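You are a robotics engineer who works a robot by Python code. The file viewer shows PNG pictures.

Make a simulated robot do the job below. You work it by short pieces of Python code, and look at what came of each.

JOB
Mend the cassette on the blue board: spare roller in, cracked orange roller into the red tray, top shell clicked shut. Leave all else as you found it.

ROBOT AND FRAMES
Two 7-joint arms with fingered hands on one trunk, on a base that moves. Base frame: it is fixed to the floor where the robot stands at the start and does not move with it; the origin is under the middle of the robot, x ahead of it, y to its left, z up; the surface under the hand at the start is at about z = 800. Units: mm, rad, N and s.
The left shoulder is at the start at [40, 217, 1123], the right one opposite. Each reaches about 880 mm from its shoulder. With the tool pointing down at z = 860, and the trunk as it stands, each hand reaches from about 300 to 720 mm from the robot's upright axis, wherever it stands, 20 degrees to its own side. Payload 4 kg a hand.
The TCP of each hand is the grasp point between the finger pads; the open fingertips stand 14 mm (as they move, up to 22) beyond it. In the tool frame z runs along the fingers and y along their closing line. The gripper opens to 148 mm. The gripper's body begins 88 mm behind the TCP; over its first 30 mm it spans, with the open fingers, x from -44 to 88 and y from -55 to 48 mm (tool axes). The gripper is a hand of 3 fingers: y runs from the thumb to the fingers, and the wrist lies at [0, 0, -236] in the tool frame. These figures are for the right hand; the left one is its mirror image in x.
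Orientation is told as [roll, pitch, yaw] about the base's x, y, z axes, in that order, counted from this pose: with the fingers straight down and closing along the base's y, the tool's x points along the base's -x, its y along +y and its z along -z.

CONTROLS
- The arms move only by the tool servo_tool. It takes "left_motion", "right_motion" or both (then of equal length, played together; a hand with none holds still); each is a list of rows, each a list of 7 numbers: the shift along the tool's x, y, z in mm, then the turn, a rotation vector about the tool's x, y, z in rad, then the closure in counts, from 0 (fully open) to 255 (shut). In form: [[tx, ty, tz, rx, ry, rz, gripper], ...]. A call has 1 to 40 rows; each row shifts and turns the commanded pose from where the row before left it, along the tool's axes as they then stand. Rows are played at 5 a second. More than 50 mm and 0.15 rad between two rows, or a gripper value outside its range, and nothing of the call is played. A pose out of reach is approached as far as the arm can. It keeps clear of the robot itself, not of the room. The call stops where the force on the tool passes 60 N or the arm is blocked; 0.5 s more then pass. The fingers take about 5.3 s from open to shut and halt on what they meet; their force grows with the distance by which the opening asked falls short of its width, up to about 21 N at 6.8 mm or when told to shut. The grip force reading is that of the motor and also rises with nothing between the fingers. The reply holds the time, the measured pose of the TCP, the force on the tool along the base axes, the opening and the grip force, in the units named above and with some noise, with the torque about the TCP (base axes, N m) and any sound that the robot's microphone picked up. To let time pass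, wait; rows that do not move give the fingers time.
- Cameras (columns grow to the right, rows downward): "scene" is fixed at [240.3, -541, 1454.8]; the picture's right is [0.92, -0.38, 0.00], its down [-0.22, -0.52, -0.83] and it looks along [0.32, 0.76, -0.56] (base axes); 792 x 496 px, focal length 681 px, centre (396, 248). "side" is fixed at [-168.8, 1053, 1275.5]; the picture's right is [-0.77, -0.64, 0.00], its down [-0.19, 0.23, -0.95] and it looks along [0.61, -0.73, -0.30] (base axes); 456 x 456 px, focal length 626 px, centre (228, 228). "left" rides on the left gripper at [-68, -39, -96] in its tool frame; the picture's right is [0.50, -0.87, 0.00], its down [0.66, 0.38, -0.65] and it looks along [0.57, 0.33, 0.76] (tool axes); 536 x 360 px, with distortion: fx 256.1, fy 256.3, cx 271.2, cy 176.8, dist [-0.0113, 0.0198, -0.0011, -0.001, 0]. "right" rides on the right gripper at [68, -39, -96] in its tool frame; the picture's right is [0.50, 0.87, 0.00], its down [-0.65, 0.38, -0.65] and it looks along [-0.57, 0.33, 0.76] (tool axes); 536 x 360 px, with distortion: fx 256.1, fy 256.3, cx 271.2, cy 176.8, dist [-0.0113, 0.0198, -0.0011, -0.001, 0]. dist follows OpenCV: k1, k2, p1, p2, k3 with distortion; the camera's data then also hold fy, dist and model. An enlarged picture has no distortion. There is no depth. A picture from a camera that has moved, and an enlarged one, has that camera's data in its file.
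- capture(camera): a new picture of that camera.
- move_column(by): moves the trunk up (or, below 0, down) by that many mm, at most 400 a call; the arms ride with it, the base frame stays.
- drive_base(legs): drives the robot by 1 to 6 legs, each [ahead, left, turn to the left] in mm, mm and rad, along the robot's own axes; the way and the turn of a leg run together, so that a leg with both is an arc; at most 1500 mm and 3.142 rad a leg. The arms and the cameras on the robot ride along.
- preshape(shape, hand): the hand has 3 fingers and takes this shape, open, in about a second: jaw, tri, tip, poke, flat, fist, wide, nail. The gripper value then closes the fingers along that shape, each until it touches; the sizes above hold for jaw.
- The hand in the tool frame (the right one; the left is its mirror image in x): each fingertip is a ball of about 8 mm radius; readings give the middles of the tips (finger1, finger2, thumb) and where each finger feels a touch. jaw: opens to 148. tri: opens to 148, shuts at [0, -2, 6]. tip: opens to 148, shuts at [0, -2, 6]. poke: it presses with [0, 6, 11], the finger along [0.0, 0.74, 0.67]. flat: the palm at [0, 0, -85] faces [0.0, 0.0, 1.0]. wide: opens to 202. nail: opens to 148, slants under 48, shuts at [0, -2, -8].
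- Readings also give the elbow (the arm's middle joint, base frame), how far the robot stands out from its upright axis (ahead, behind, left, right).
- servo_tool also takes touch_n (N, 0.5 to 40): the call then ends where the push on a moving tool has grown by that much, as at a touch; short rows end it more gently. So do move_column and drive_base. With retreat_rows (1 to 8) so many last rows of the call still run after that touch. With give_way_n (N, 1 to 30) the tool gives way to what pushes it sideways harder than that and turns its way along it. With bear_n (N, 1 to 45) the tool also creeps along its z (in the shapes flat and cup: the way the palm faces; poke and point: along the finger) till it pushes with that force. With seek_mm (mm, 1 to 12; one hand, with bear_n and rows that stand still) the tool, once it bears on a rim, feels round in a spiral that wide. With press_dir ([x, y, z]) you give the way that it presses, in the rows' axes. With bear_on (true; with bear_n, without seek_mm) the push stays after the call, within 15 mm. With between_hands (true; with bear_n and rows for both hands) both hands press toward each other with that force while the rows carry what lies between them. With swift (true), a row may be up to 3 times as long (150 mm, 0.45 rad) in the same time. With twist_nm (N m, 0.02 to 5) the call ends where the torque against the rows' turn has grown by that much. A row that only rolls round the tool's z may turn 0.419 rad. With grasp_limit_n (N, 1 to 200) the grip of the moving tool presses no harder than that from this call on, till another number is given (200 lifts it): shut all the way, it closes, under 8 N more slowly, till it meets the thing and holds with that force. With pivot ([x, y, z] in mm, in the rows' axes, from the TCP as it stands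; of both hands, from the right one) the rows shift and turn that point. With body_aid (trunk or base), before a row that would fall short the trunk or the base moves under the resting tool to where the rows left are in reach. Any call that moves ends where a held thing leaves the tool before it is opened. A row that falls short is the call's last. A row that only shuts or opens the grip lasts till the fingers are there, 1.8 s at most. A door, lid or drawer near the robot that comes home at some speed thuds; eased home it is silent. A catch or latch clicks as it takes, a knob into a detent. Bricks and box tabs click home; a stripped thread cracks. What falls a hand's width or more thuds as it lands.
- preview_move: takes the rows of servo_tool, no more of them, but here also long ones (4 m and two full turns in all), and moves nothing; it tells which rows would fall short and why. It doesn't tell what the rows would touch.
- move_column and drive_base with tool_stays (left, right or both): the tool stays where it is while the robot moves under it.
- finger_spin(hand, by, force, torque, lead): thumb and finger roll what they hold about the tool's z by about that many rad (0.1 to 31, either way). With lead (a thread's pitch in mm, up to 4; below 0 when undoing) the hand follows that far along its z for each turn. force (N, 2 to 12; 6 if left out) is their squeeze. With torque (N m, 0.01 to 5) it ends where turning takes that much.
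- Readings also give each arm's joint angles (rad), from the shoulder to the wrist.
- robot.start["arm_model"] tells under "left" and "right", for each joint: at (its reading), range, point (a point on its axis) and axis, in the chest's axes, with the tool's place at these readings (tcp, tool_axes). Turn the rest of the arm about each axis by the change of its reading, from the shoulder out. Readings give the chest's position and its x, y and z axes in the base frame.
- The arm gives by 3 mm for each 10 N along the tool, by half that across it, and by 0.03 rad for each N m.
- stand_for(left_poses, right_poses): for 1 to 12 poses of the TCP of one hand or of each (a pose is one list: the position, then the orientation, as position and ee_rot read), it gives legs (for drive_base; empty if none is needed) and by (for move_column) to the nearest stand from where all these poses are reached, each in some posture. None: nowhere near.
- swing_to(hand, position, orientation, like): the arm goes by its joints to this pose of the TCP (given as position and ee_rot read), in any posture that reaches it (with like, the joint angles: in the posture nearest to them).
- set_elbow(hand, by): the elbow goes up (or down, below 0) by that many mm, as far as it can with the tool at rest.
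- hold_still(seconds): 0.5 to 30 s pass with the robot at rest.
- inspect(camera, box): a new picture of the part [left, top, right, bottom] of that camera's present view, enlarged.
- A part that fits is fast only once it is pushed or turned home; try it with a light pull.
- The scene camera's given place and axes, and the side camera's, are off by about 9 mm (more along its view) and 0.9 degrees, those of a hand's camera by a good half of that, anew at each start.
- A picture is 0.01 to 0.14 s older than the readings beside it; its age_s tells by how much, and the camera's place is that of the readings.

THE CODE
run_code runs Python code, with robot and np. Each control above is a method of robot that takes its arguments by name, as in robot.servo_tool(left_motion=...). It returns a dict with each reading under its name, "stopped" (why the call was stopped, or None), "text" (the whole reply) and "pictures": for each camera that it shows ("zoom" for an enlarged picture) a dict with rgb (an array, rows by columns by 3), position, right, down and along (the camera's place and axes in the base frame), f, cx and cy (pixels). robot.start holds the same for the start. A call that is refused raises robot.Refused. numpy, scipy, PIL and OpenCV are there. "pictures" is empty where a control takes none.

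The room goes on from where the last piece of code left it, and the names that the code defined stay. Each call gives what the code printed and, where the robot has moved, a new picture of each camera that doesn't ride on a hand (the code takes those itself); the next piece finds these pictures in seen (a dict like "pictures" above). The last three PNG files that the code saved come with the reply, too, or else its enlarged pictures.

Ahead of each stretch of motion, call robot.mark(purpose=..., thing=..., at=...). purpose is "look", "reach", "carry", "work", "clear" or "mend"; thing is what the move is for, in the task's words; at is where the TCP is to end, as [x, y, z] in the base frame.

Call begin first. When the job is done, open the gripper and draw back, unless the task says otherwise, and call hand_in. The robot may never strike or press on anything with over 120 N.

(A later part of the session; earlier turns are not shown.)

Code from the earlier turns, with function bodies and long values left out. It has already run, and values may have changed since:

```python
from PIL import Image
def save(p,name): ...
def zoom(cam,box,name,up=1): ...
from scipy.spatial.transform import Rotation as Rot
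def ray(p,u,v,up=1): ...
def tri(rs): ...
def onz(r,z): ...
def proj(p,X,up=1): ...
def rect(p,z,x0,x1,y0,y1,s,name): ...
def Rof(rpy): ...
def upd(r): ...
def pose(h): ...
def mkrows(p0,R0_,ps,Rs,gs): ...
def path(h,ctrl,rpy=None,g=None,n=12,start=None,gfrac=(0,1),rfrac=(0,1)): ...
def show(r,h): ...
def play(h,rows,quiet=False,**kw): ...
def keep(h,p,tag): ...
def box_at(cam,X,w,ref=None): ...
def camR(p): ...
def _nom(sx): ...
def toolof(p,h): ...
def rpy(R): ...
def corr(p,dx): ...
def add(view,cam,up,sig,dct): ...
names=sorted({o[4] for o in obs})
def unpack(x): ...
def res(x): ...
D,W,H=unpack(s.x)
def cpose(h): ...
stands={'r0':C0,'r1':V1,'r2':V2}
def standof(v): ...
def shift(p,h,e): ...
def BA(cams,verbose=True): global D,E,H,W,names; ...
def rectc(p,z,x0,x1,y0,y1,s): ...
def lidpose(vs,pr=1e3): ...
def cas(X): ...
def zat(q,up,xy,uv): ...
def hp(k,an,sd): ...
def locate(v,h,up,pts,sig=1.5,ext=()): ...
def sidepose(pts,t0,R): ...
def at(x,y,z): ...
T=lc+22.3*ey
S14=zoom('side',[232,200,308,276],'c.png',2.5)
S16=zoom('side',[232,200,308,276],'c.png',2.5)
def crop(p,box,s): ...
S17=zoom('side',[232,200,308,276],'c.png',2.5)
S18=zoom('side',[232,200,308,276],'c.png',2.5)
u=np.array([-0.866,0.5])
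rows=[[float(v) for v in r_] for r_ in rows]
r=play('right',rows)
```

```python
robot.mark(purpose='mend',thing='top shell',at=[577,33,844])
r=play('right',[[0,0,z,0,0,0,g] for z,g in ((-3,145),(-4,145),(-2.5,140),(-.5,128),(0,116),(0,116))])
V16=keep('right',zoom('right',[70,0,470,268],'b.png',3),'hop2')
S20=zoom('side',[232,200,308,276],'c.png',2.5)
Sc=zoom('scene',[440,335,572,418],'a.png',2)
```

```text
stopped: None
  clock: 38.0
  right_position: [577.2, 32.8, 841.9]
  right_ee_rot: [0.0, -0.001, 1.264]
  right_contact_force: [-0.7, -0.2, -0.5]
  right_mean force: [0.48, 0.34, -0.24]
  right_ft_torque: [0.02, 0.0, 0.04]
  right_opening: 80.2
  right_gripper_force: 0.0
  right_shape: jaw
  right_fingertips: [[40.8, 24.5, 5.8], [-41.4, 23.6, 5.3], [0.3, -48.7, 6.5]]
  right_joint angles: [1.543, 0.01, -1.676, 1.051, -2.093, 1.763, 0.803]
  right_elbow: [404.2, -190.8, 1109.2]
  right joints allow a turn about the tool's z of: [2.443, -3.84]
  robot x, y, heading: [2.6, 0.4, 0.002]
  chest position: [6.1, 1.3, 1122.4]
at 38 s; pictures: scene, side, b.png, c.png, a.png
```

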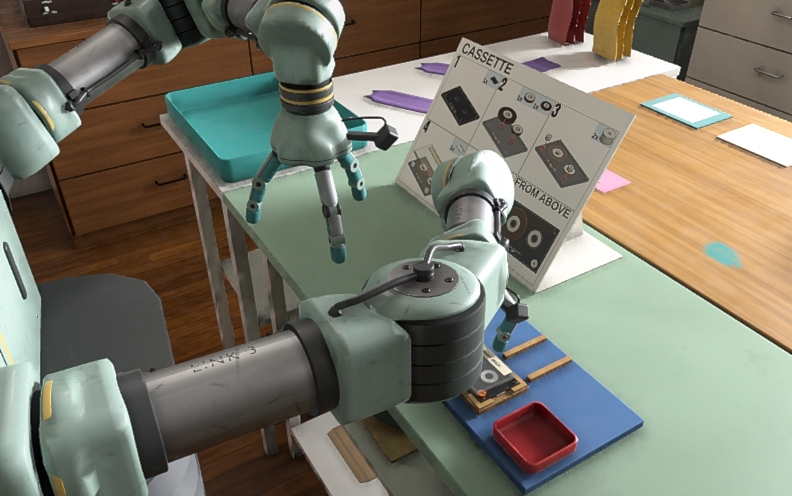

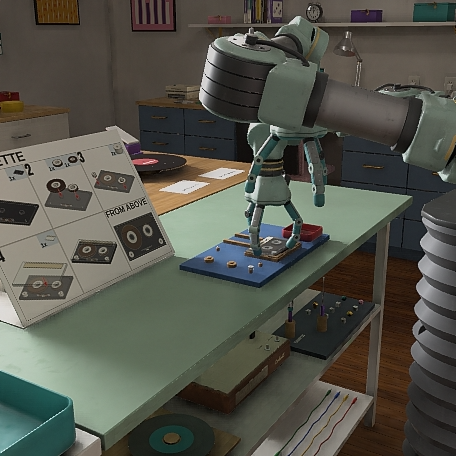

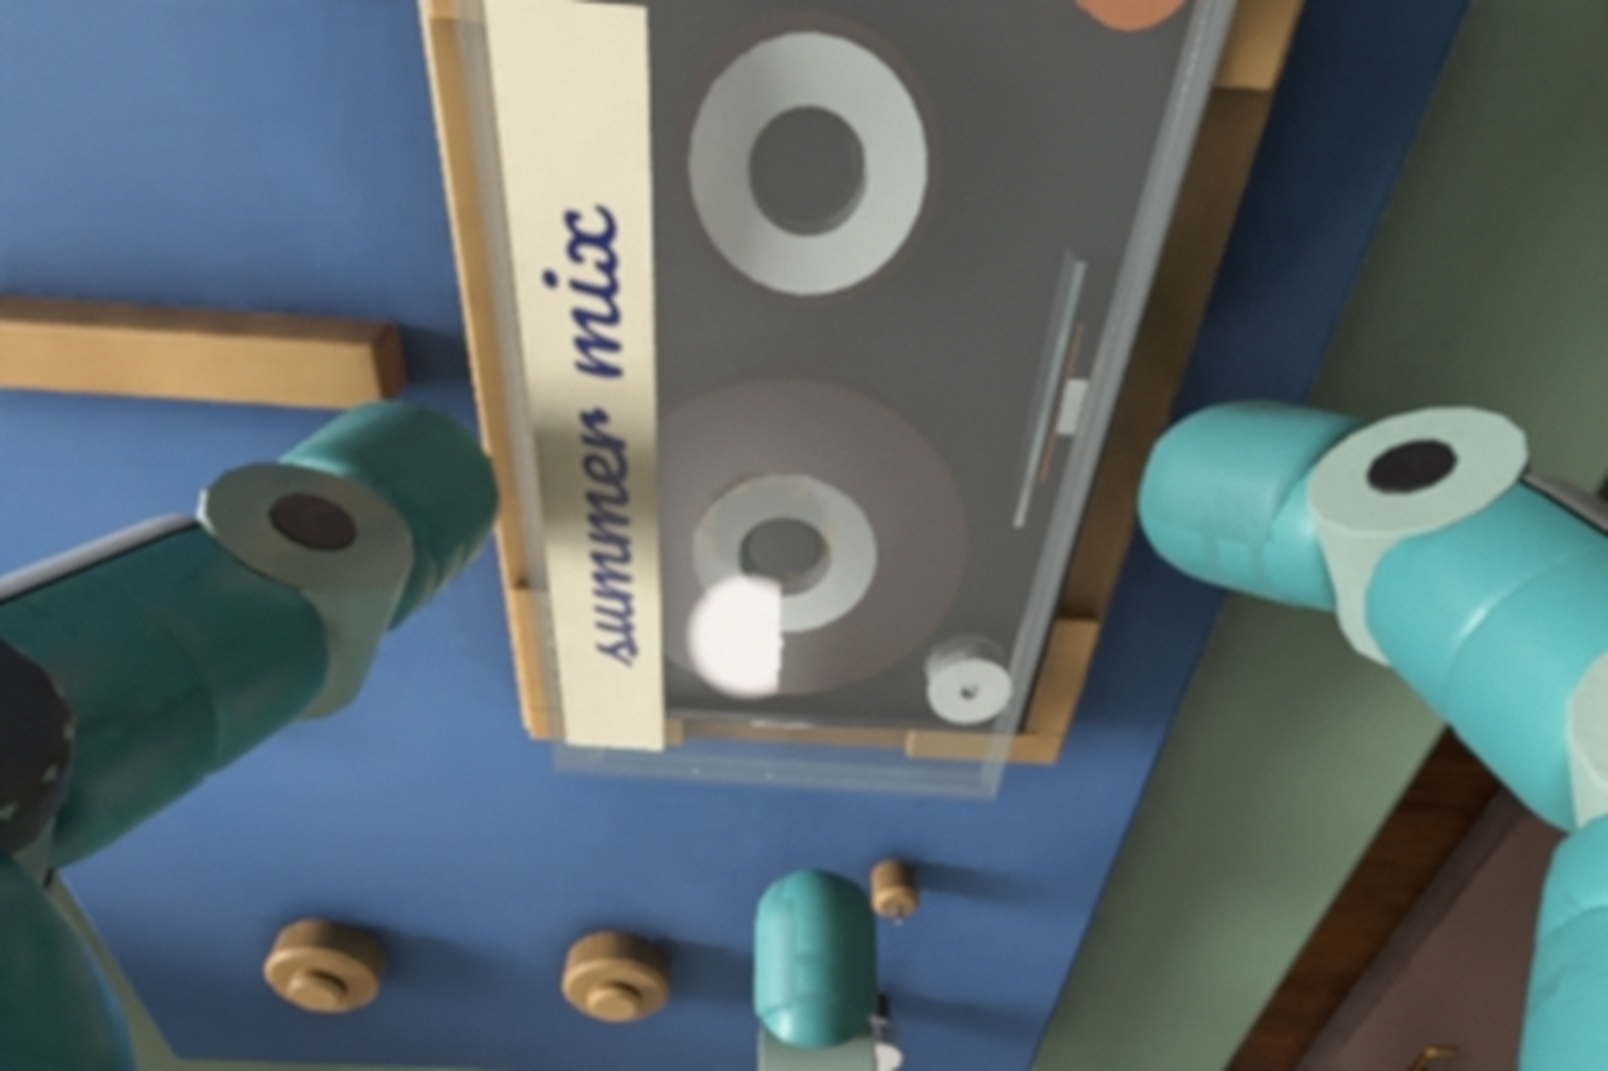

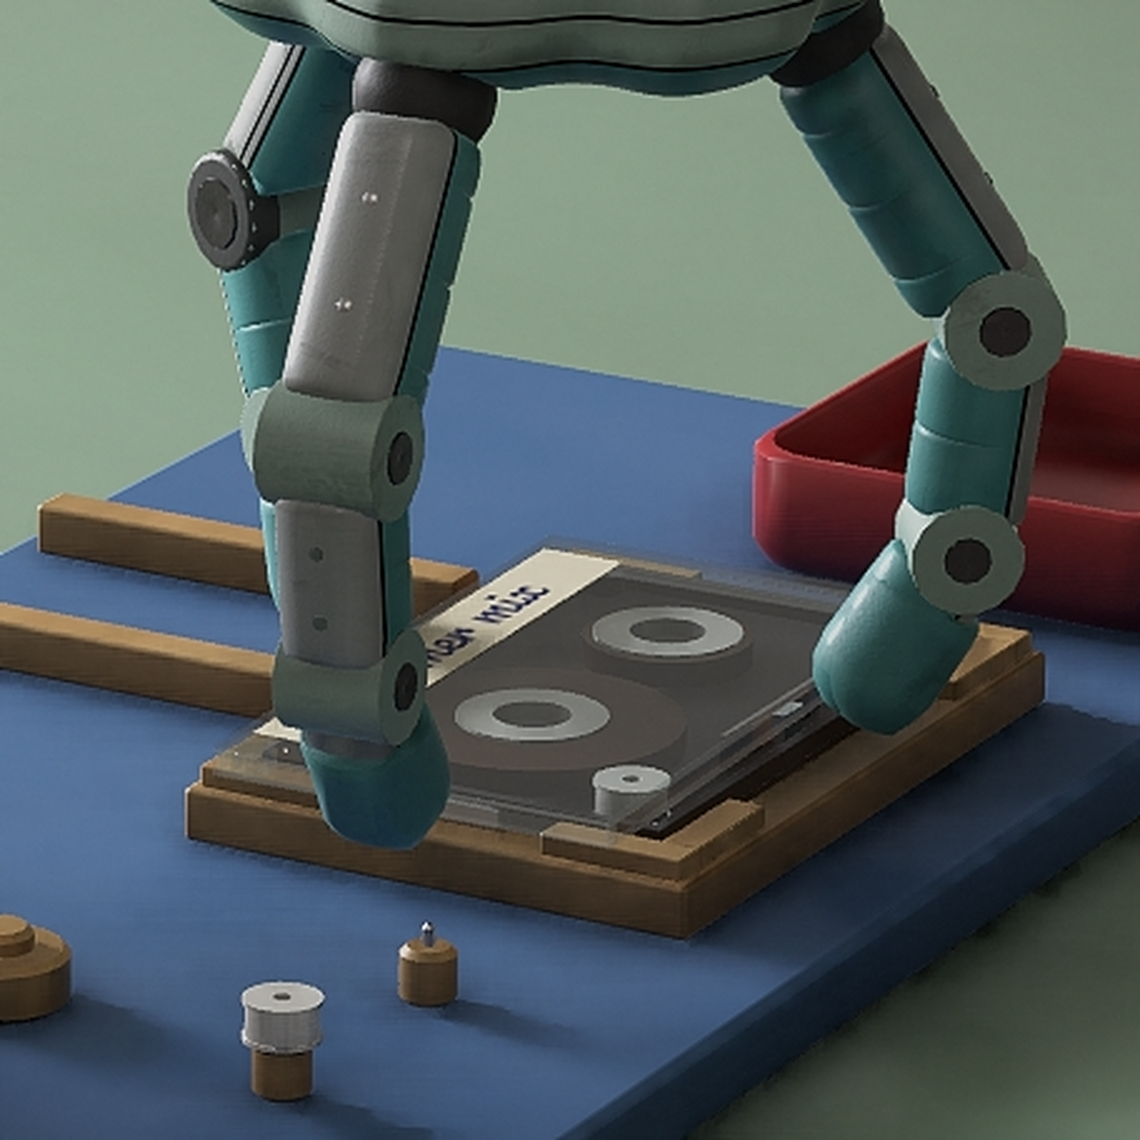

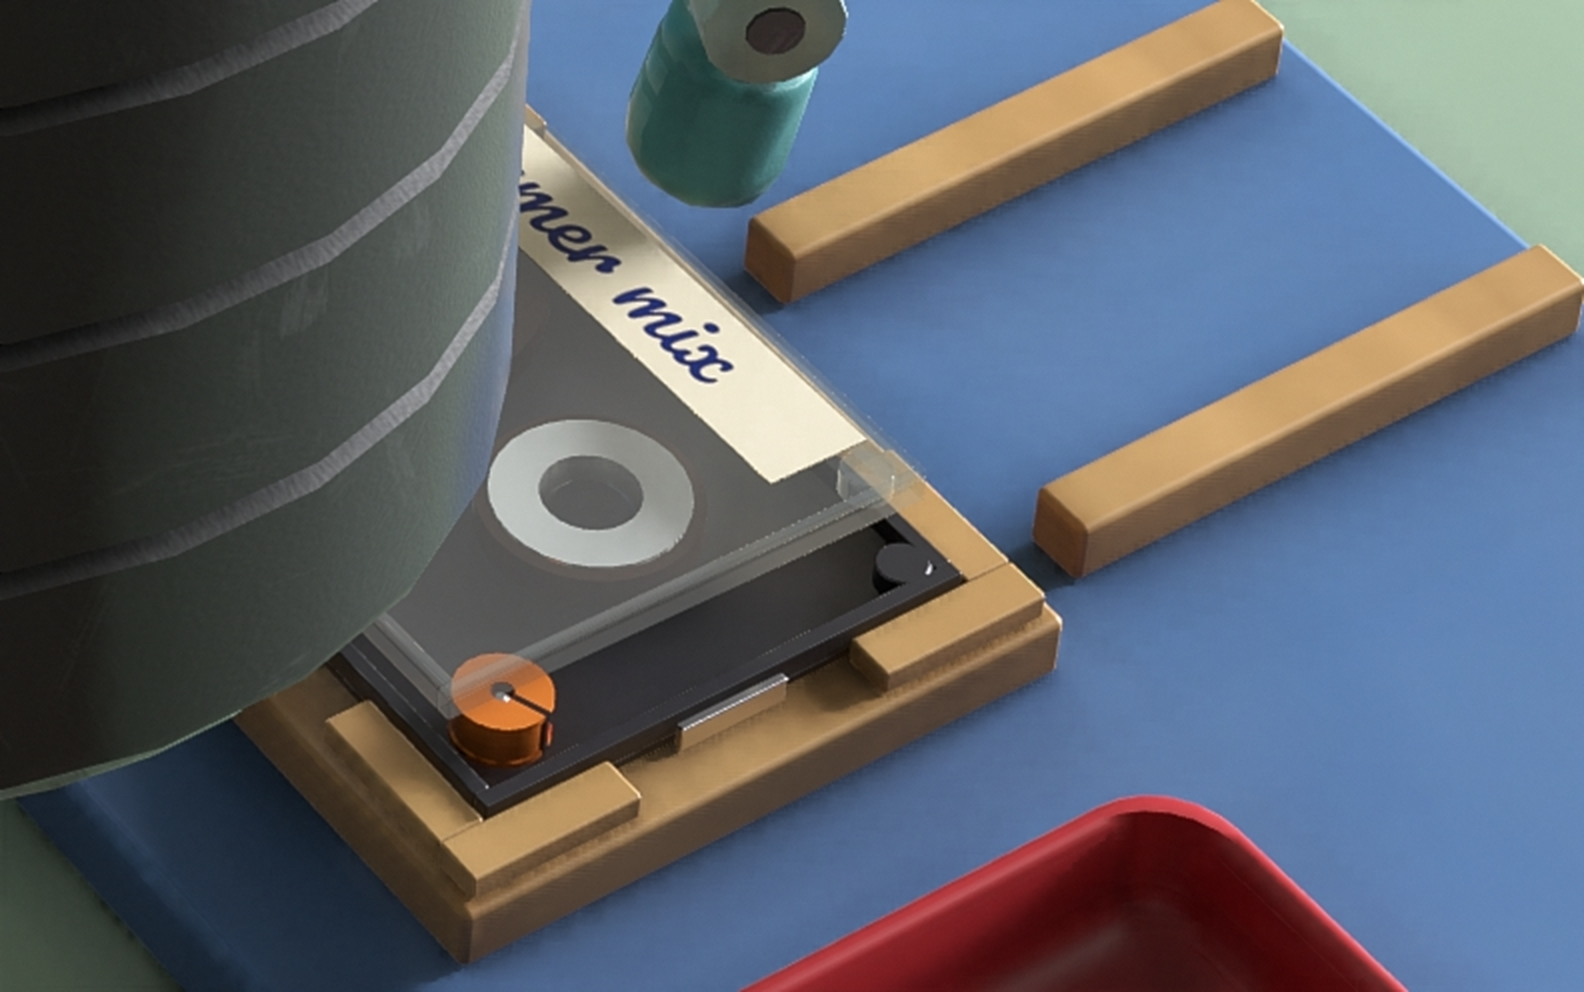

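```python
Sc16=Sc
add(Sc16,'scene',2,2,dict(n1=(327,720),n2=(641,794),n3=(887,668)))
stands['r16']=V16
add(V16,'right',3,2,dict(n1=(1275,90),n4=(507,590),sh1=(1080,263),sh2=(1018,526),cFL=(529,736),cNL=(1057,763),peg=(898,918)))
BA(['side','scene','right'])
W0={k:v.copy() for k,v in W.items()}
e=W['labFL']+W['labNL']-W['labFR']-W['labNR']; YAW=np.arctan2(-e[0],e[1]); EX=np.array([np.cos(YAW),np.sin(YAW),0]); EY=np.array([-np.sin(YAW),np.cos(YAW),0])
lab=np.mean([W[k] for k in names if k[:3]=='lab'],0); LC=lab-22.4*EX; CC=LC*[1,1,0]; print(np.degrees(YAW),LC)
print({k:cas(W[k]).round(1).tolist() for k in names})
s_=shift(V16,'right',E['r16']); t16,R16=toolof(s_,'right'); q16=corr(s_,D['right'])
x16=lidpose([(q16,3,dict(labNR=(647,7),labFL=(566,744),labNL=(664,751))),(corr(S20,D['side']),2.5,dict(labFR=(546,548),labNR=(620,561),labFL=(254,732))),(corr(Sc16,D['scene']),2,dict(labFR=(868,438),labNR=(776,483)))])
print(cas(t16))
```

```text
rms 0.5223807197212026 worst [(232, 2.1), (218, 1.9), (226, 1.7), (246, 1.5), (137, -1.4)] 196 22 26
side [ 7.06 -1.12 17.44 -3.07 -5.11  3.22]
scene [  0.83  -2.47  -6.18 -12.37   3.9    9.37]
right [-1.91 -3.79  6.6  -3.65  2.54 -2.55]
cFL [612.41  63.4  824.25]
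cNL [537.75  51.62 824.83]
hubL [584.    24.19 827.47]
hubS [590.37 -17.42 827.38]
labFL [605.26  49.58 830.31]
labFR [618.08 -35.17 830.35]
labNL [592.54  47.39 830.32]
labNR [605.24 -37.18 830.54]
n1 [550.41 -32.71 824.68]
n2 [575.66 -54.39 824.26]
n3 [607.73 -49.94 824.6 ]
n4 [616.26  38.87 823.67]
n5 [591.28  60.34 824.1 ]
orange [567.21 -39.59 828.13]
peg [550.02  92.53 823.99]
sh1 [562.5  -15.42 827.5 ]
sh2 [557.87  14.24 827.4 ]
spare [544.02 132.08 826.91]
white [555.3   38.61 828.28]
{'d100': array([ 66.38, -14.2 ,   8.37]), 'd85': array([ 61.52, -12.85,   8.36]), 'm100': array([ 66.8 , -48.15,   9.29]), 'm85': array([ 64.63, -46.41,   8.98])}
r0 [-0.65  0.68 -0.82 -0.14  0.79 -0.25] [ 494.77 -248.83 1043.99] [0.56 2.61 0.03]
r1 [ 0.19  0.31 -0.9  -1.04 -0.33  0.22] [584.23  -6.88 907.04] [  0.27  -1.41 142.81]
r2 [ 0.36 -0.37  0.94  0.28 -0.22 -0.1 ] [585.59  -9.85 847.96] [ -0.24  -0.85 152.18]
r3 [ 0.22 -0.58  0.7   0.08  0.21  0.83] [584.02  -8.16 835.96] [ -7.13  -0.37 153.76]
r11 [-0.67  0.01  0.34 -0.3   0.25 -0.63] [578.62  26.69 837.77] [   3.46    0.31 1256.56]
r16 [ 0.53  0.05 -0.27  0.92  0.24  0.97] [577.22  33.11 842.86] [  -0.44    1.09 1265.18]
8.573347784898798 [583.13   2.82 830.38]
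{'cFL': [38.0, 55.5, 824.3], 'cNL': [-37.6, 55.0, 824.8], 'hubL': [4.0, 21.0, 827.5], 'hubS': [4.1, -21.1, 827.4], 'labFL': [28.9, 42.9, 830.3], 'labFR': [28.9, -42.8, 830.3], 'labNL': [15.9, 42.7, 830.3], 'labNR': [15.9, -42.8, 830.5], 'n1': [-37.6, -30.3, 824.7], 'n2': [-15.9, -55.5, 824.3], 'n3': [16.5, -55.8, 824.6], 'n4': [38.1, 30.7, 823.7], 'n5': [16.6, 55.7, 824.1], 'orange': [-22.1, -39.6, 828.1], 'peg': [-19.4, 93.7, 824.0], 'sh1': [-23.1, -15.0, 827.5], 'sh2': [-23.3, 15.1, 827.4], 'spare': [-19.4, 133.7, 826.9], 'white': [-22.2, 39.5, 828.3]}
lid shift (x',y',z) [2.49 9.38 0.53] rot mrad [-30.56  10.23  -5.85] rms 1.53
[ -1.33  30.84 842.86]
at 38 s; pictures: none, as the robot has not moved
```

```python
T=at(0.8,31.0,837.6)
robot.mark(purpose='reach',thing='top shell',at=[T[0],T[1],835.6])
rows=path('right',[at(1,31,843),at(1,31,842),T],[0,0,YAW-.006+np.pi/3],n=6,start=(t16,R16),rfrac=(0,.6))
rows+=[[0,0,z,0,0,0,g] for z,g in ((0,126),(1.2,126),(1.8,126),(0,126),(0,126))]
r=play('right',rows)
V17=keep('right',zoom('right',[70,0,470,268],'b.png',3),'d5')
S21=zoom('side',[232,200,308,276],'c.png',2.5)
Sc=zoom('scene',[440,335,572,418],'a.png',2)
```

```text
stopped: None
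  clock: 40.7
  right_position: [580.0, 33.6, 835.8]
  right_ee_rot: [0.0, -0.001, 1.19]
  right_contact_force: [-0.1, -0.5, 2.4]
  right_mean force: [0.15, -0.02, 1.32]
  right_ft_torque: [-0.05, 0.05, 0.01]
  right_opening: 74.8
  right_gripper_force: 0.0
  right_shape: jaw
  right_fingertips: [[40.1, 22.6, 6.2], [-39.1, 22.8, 6.4], [-0.5, -45.6, 6.0]]
  right_touch: [[40.8, 20.4, 13.9], -, -]
  right_joint angles: [1.527, 0.002, -1.672, 1.023, -2.101, 1.756, 0.862]
  right_elbow: [403.4, -187.0, 1105.9]
  right joints allow a turn about the tool's z of: [2.443, -3.84]
  robot x, y, heading: [2.6, 0.4, 0.002]
  chest position: [5.8, 1.3, 1122.4]
at 41 s; pictures: scene, side, b.png, c.png, a.png
```

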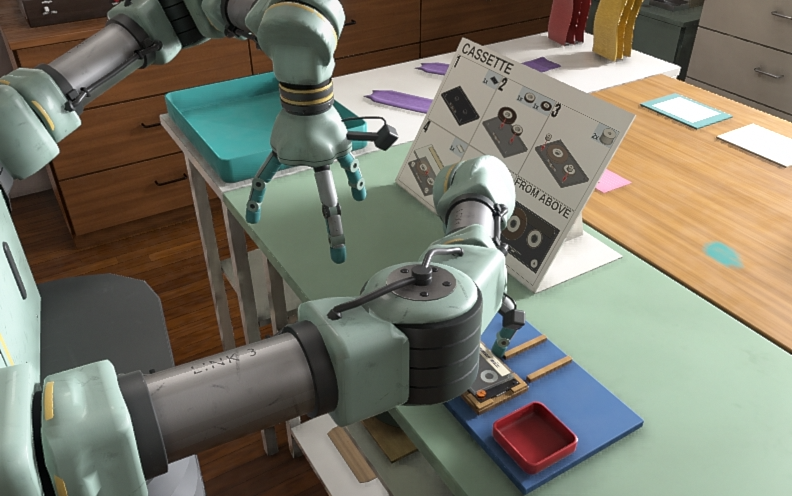

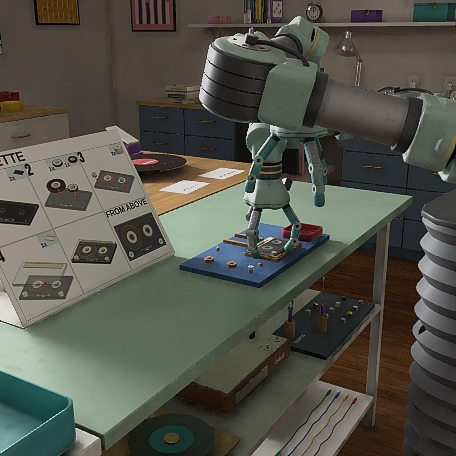

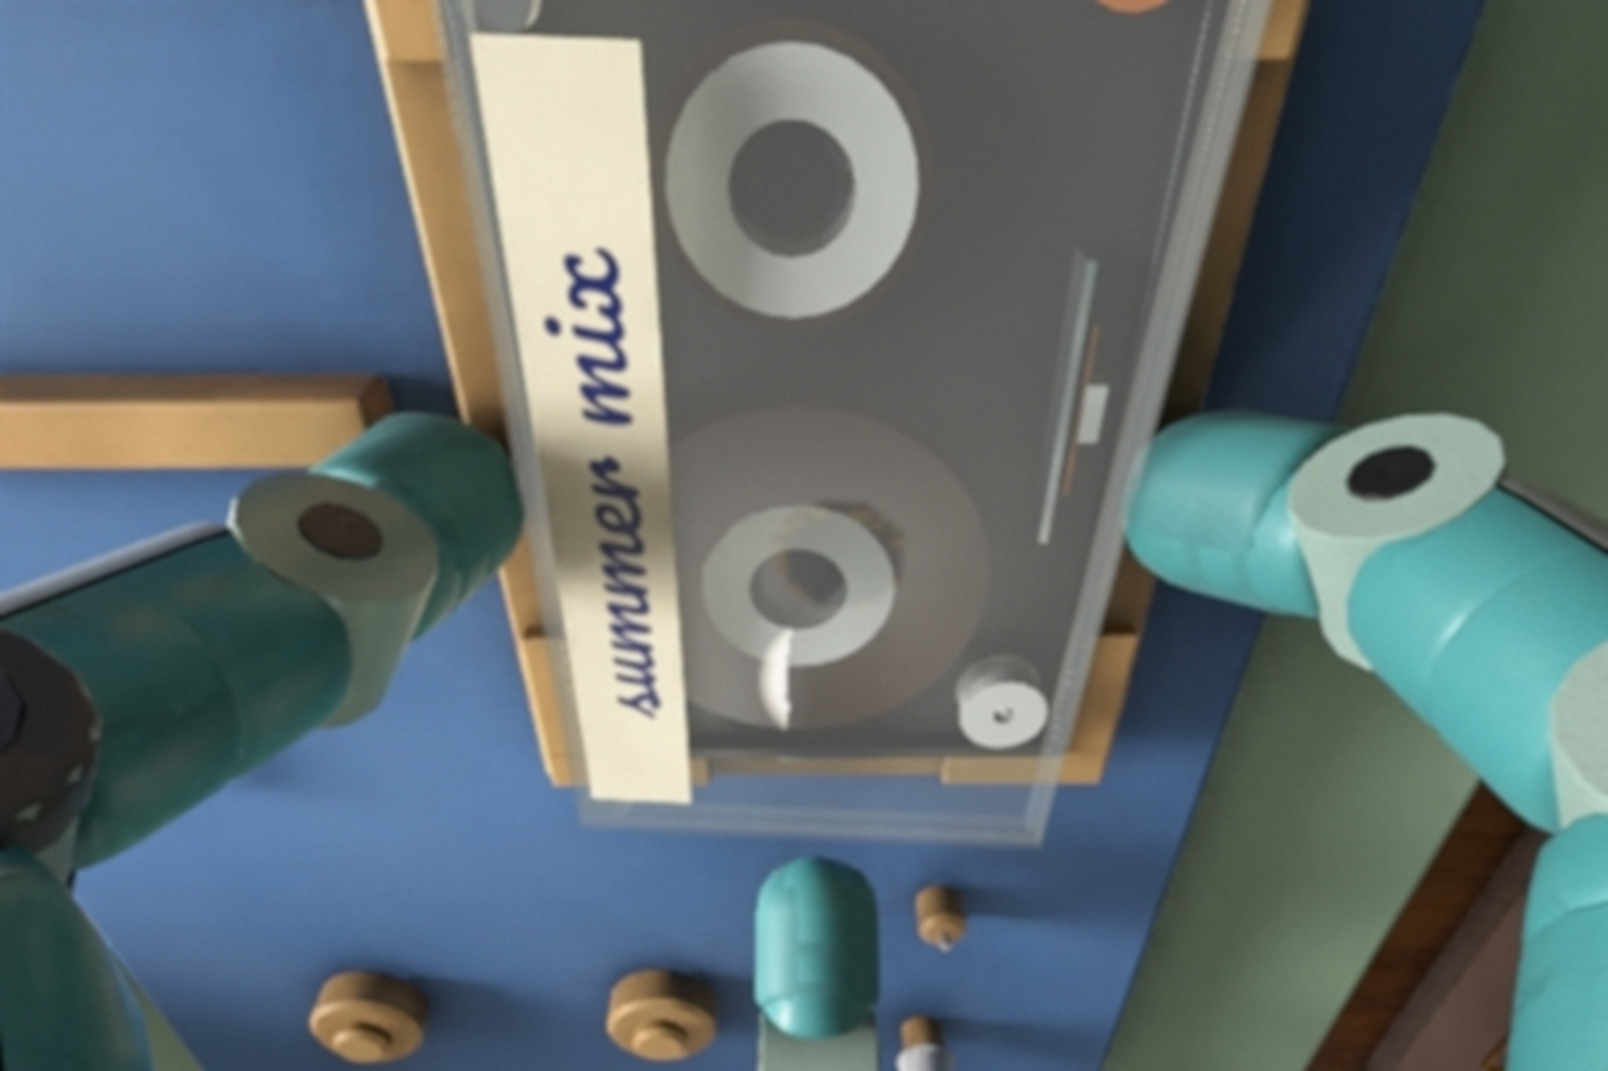

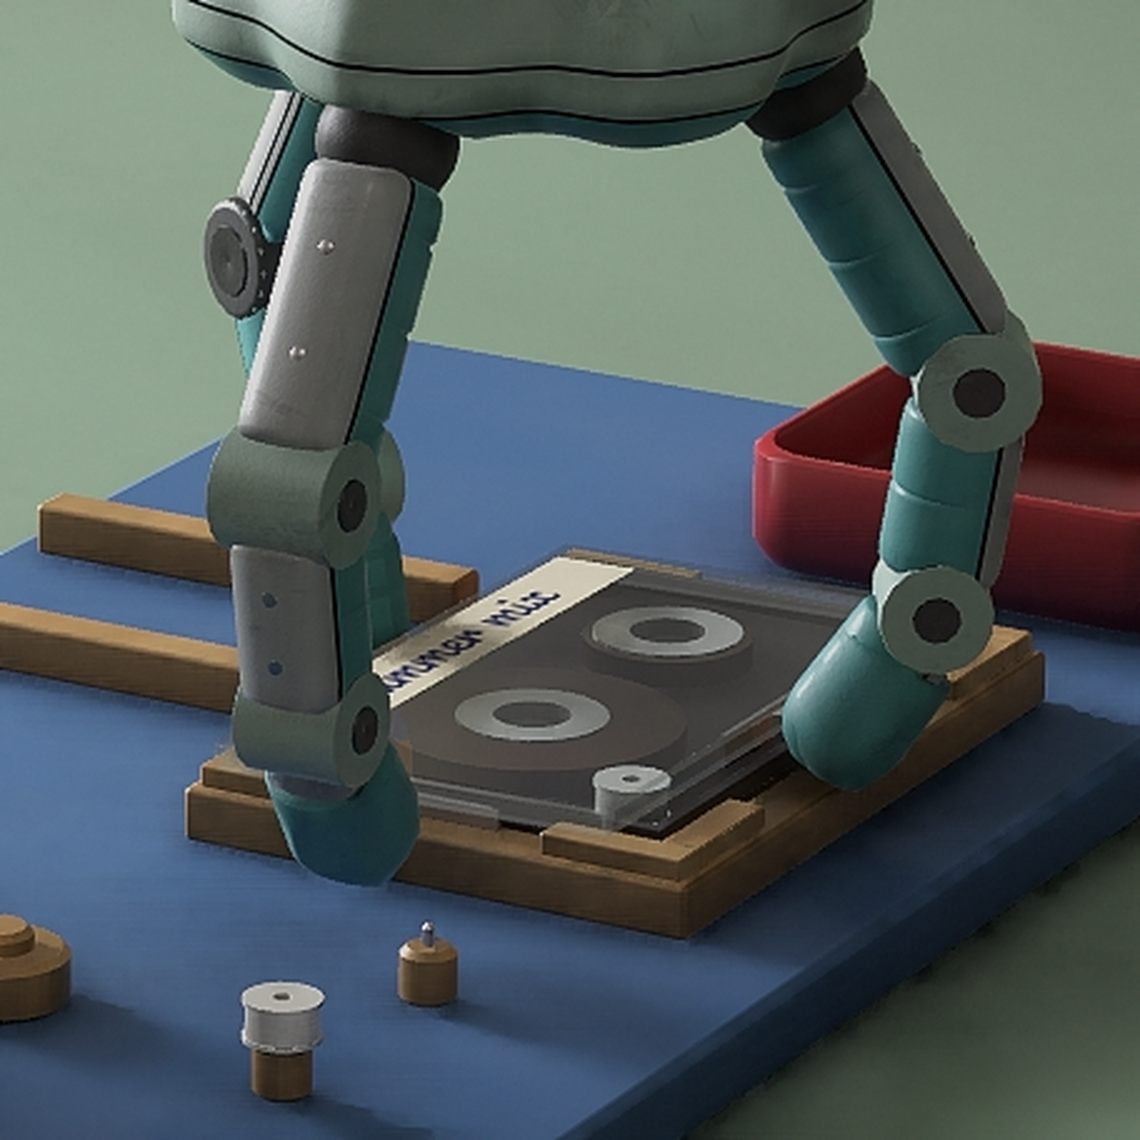

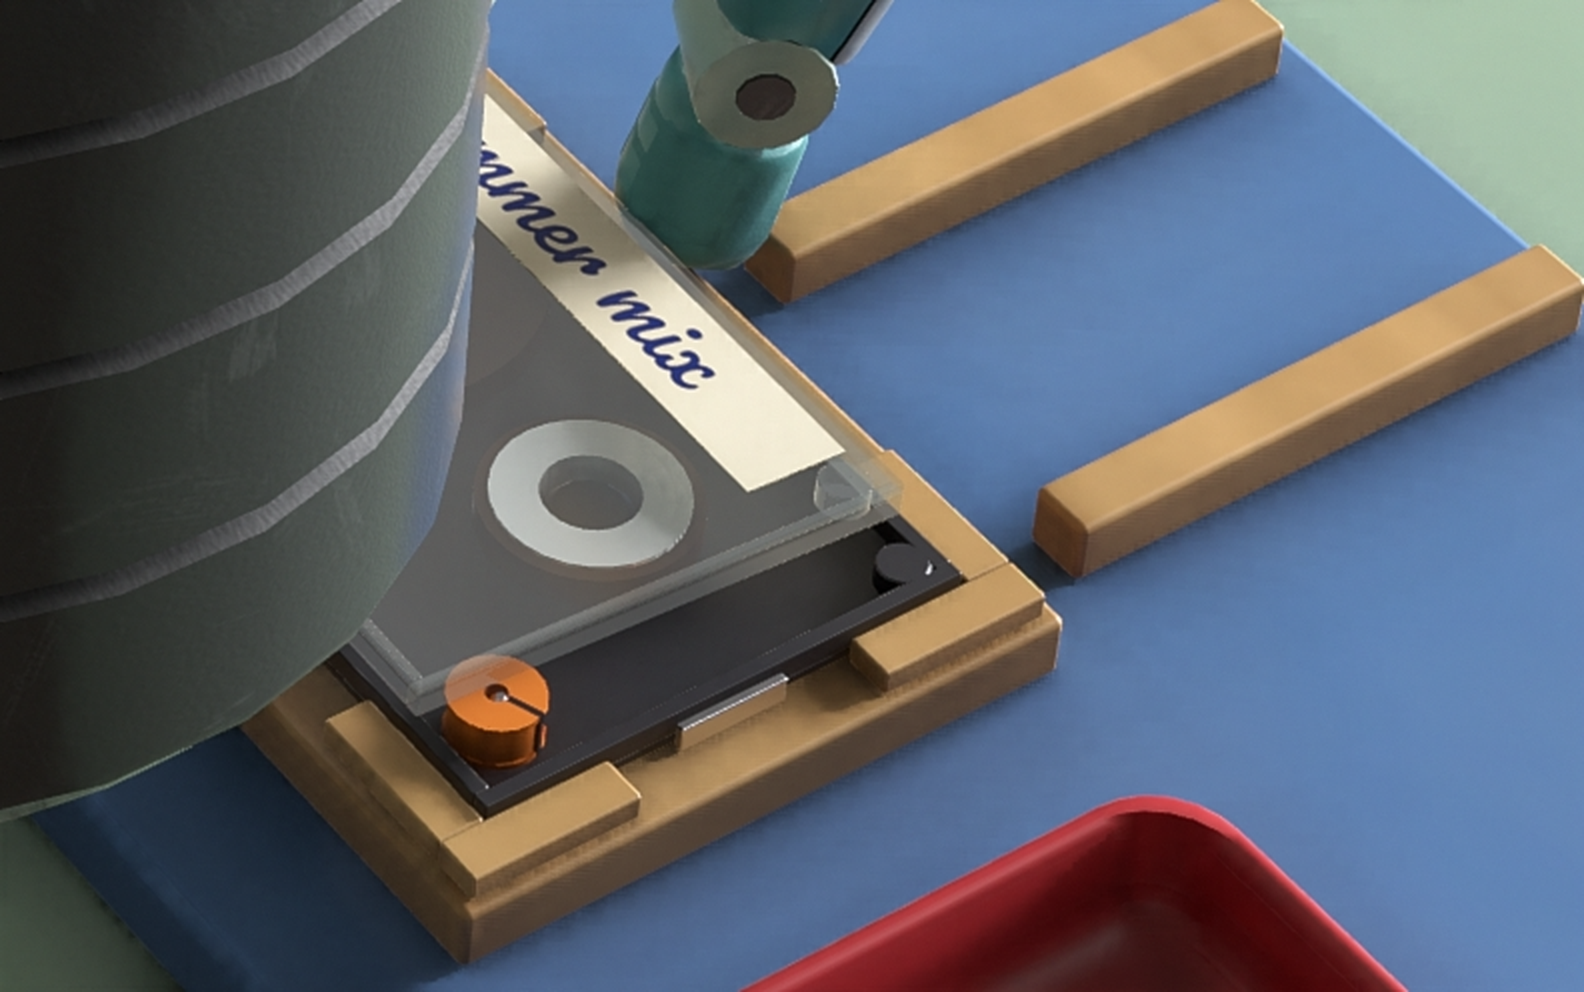

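```python
q17,t17,R17=locate(V17,'right',3,dict(n1=(1292,58),n4=(521,637),sh1=(1093,262),sh2=(1043,543),cFL=(554,784),cNL=(1101,783),peg=(945,944)))
x17=lidpose([(q17,3,dict(labFR=(472,32),labNR=(640,40),labFL=(590,797),labNL=(692,802))),(corr(S21,D['side']),2.5,dict(labFR=(558,557),labNR=(634,568))),(corr(Sc,D['scene']),2,dict(labFR=(845,451),labNR=(749,492)))])
def inlid(X,x):
    Q=Rot.from_rotvec(x[3:]*1e-3).as_matrix(); v=Q.T@(X-LC-x[:3]); return np.array([v@EX,v@EY,v[2]])
for P in ([39.3,22.7,6],[-39.3,22.7,6],[0,-45.4,6]): print(cas(t17+R17@P),inlid(t17+R17@P,x17))
Image.fromarray(np.vstack([crop(s_,(150,215,440,345),5) for s_ in (S20,S21)])).save('c.png')
```

```text
locate [ 0.45 -0.19 -0.85  0.72  0.5   0.49] rms 0.53 tcp [579.72  33.99 836.03] [  1.27  31.33 836.03] [   0.36   -0.42 1191.07]
lid shift (x',y',z) [ 1.16 10.58  1.24] rot mrad [ -9.61  36.9  -33.49] rms 0.94
[-38.17   8.88 830.02] [-39.17  -3.    -3.07]
[  1.52  76.72 830.06] [-1.81 66.13 -0.96]
[ 40.46   8.41 830.02] [39.38 -0.84 -0.17]
at 41 s; pictures: c.png
```

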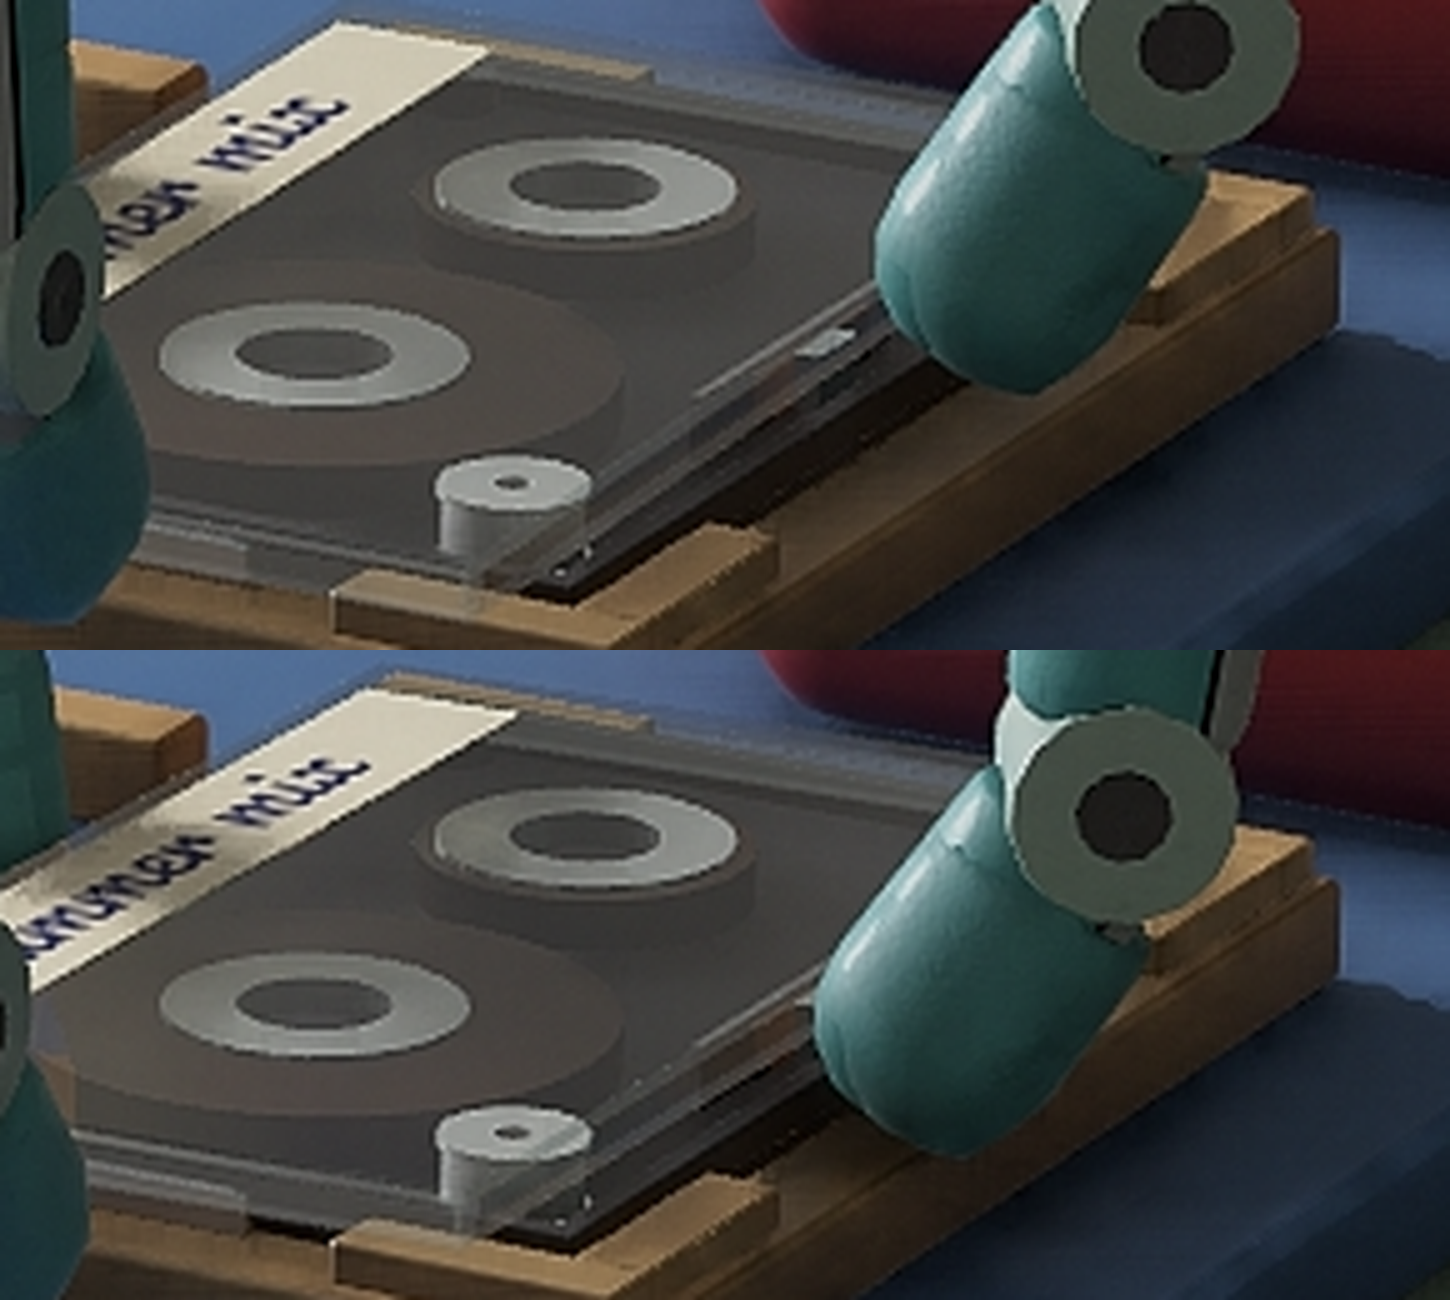

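```python
rows=[[u[0]*.7,u[1]*.7,.5,u[0]*.012,u[1]*.012,0,126]]+[[0,0,0,0,0,0,g] for g in (126,135,144,144,144)]
r=play('right',[[float(v) for v in r_] for r_ in rows],grasp_limit_n=5)
V18=keep('right',zoom('right',[70,0,470,268],'b.png',3),'g5')
S22=zoom('side',[232,200,308,276],'c.png',2.5)
Sc=zoom('scene',[440,335,572,418],'a.png',2)
Image.fromarray(np.vstack([crop(s_,(150,215,440,345),5) for s_ in (S21,S22)])).save('c.png')
```

```text
stopped: None
  clock: 42.4
  right_position: [580.0, 33.8, 835.6]
  right_ee_rot: [0.009, 0.004, 1.192]
  right_contact_force: [-0.1, -1.2, 3.0]
  right_mean force: [0.32, -0.87, 3.04]
  right_ft_torque: [-0.06, 0.01, 0.03]
  right_opening: 68.5
  right_gripper_force: 4.9
  right_shape: jaw
  right_fingertips: [[37.1, 21.8, 6.5], [-31.3, 17.6, 4.8], [0.8, -43.6, 6.1]]
  right_touch: [[36.6, 18.3, 8.5], [-24.8, 14.7, 4.8], [2.6, -39.3, 7.2]]
  right_joint angles: [1.527, -0.007, -1.674, 1.004, -2.093, 1.763, 0.846]
  right_elbow: [405.8, -183.0, 1105.7]
  right joints allow a turn about the tool's z of: [2.443, -3.84]
  robot x, y, heading: [2.6, 0.4, 0.002]
  chest position: [5.8, 1.1, 1122.4]
at 42 s; pictures: scene, side, b.png, a.png, c.png
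```

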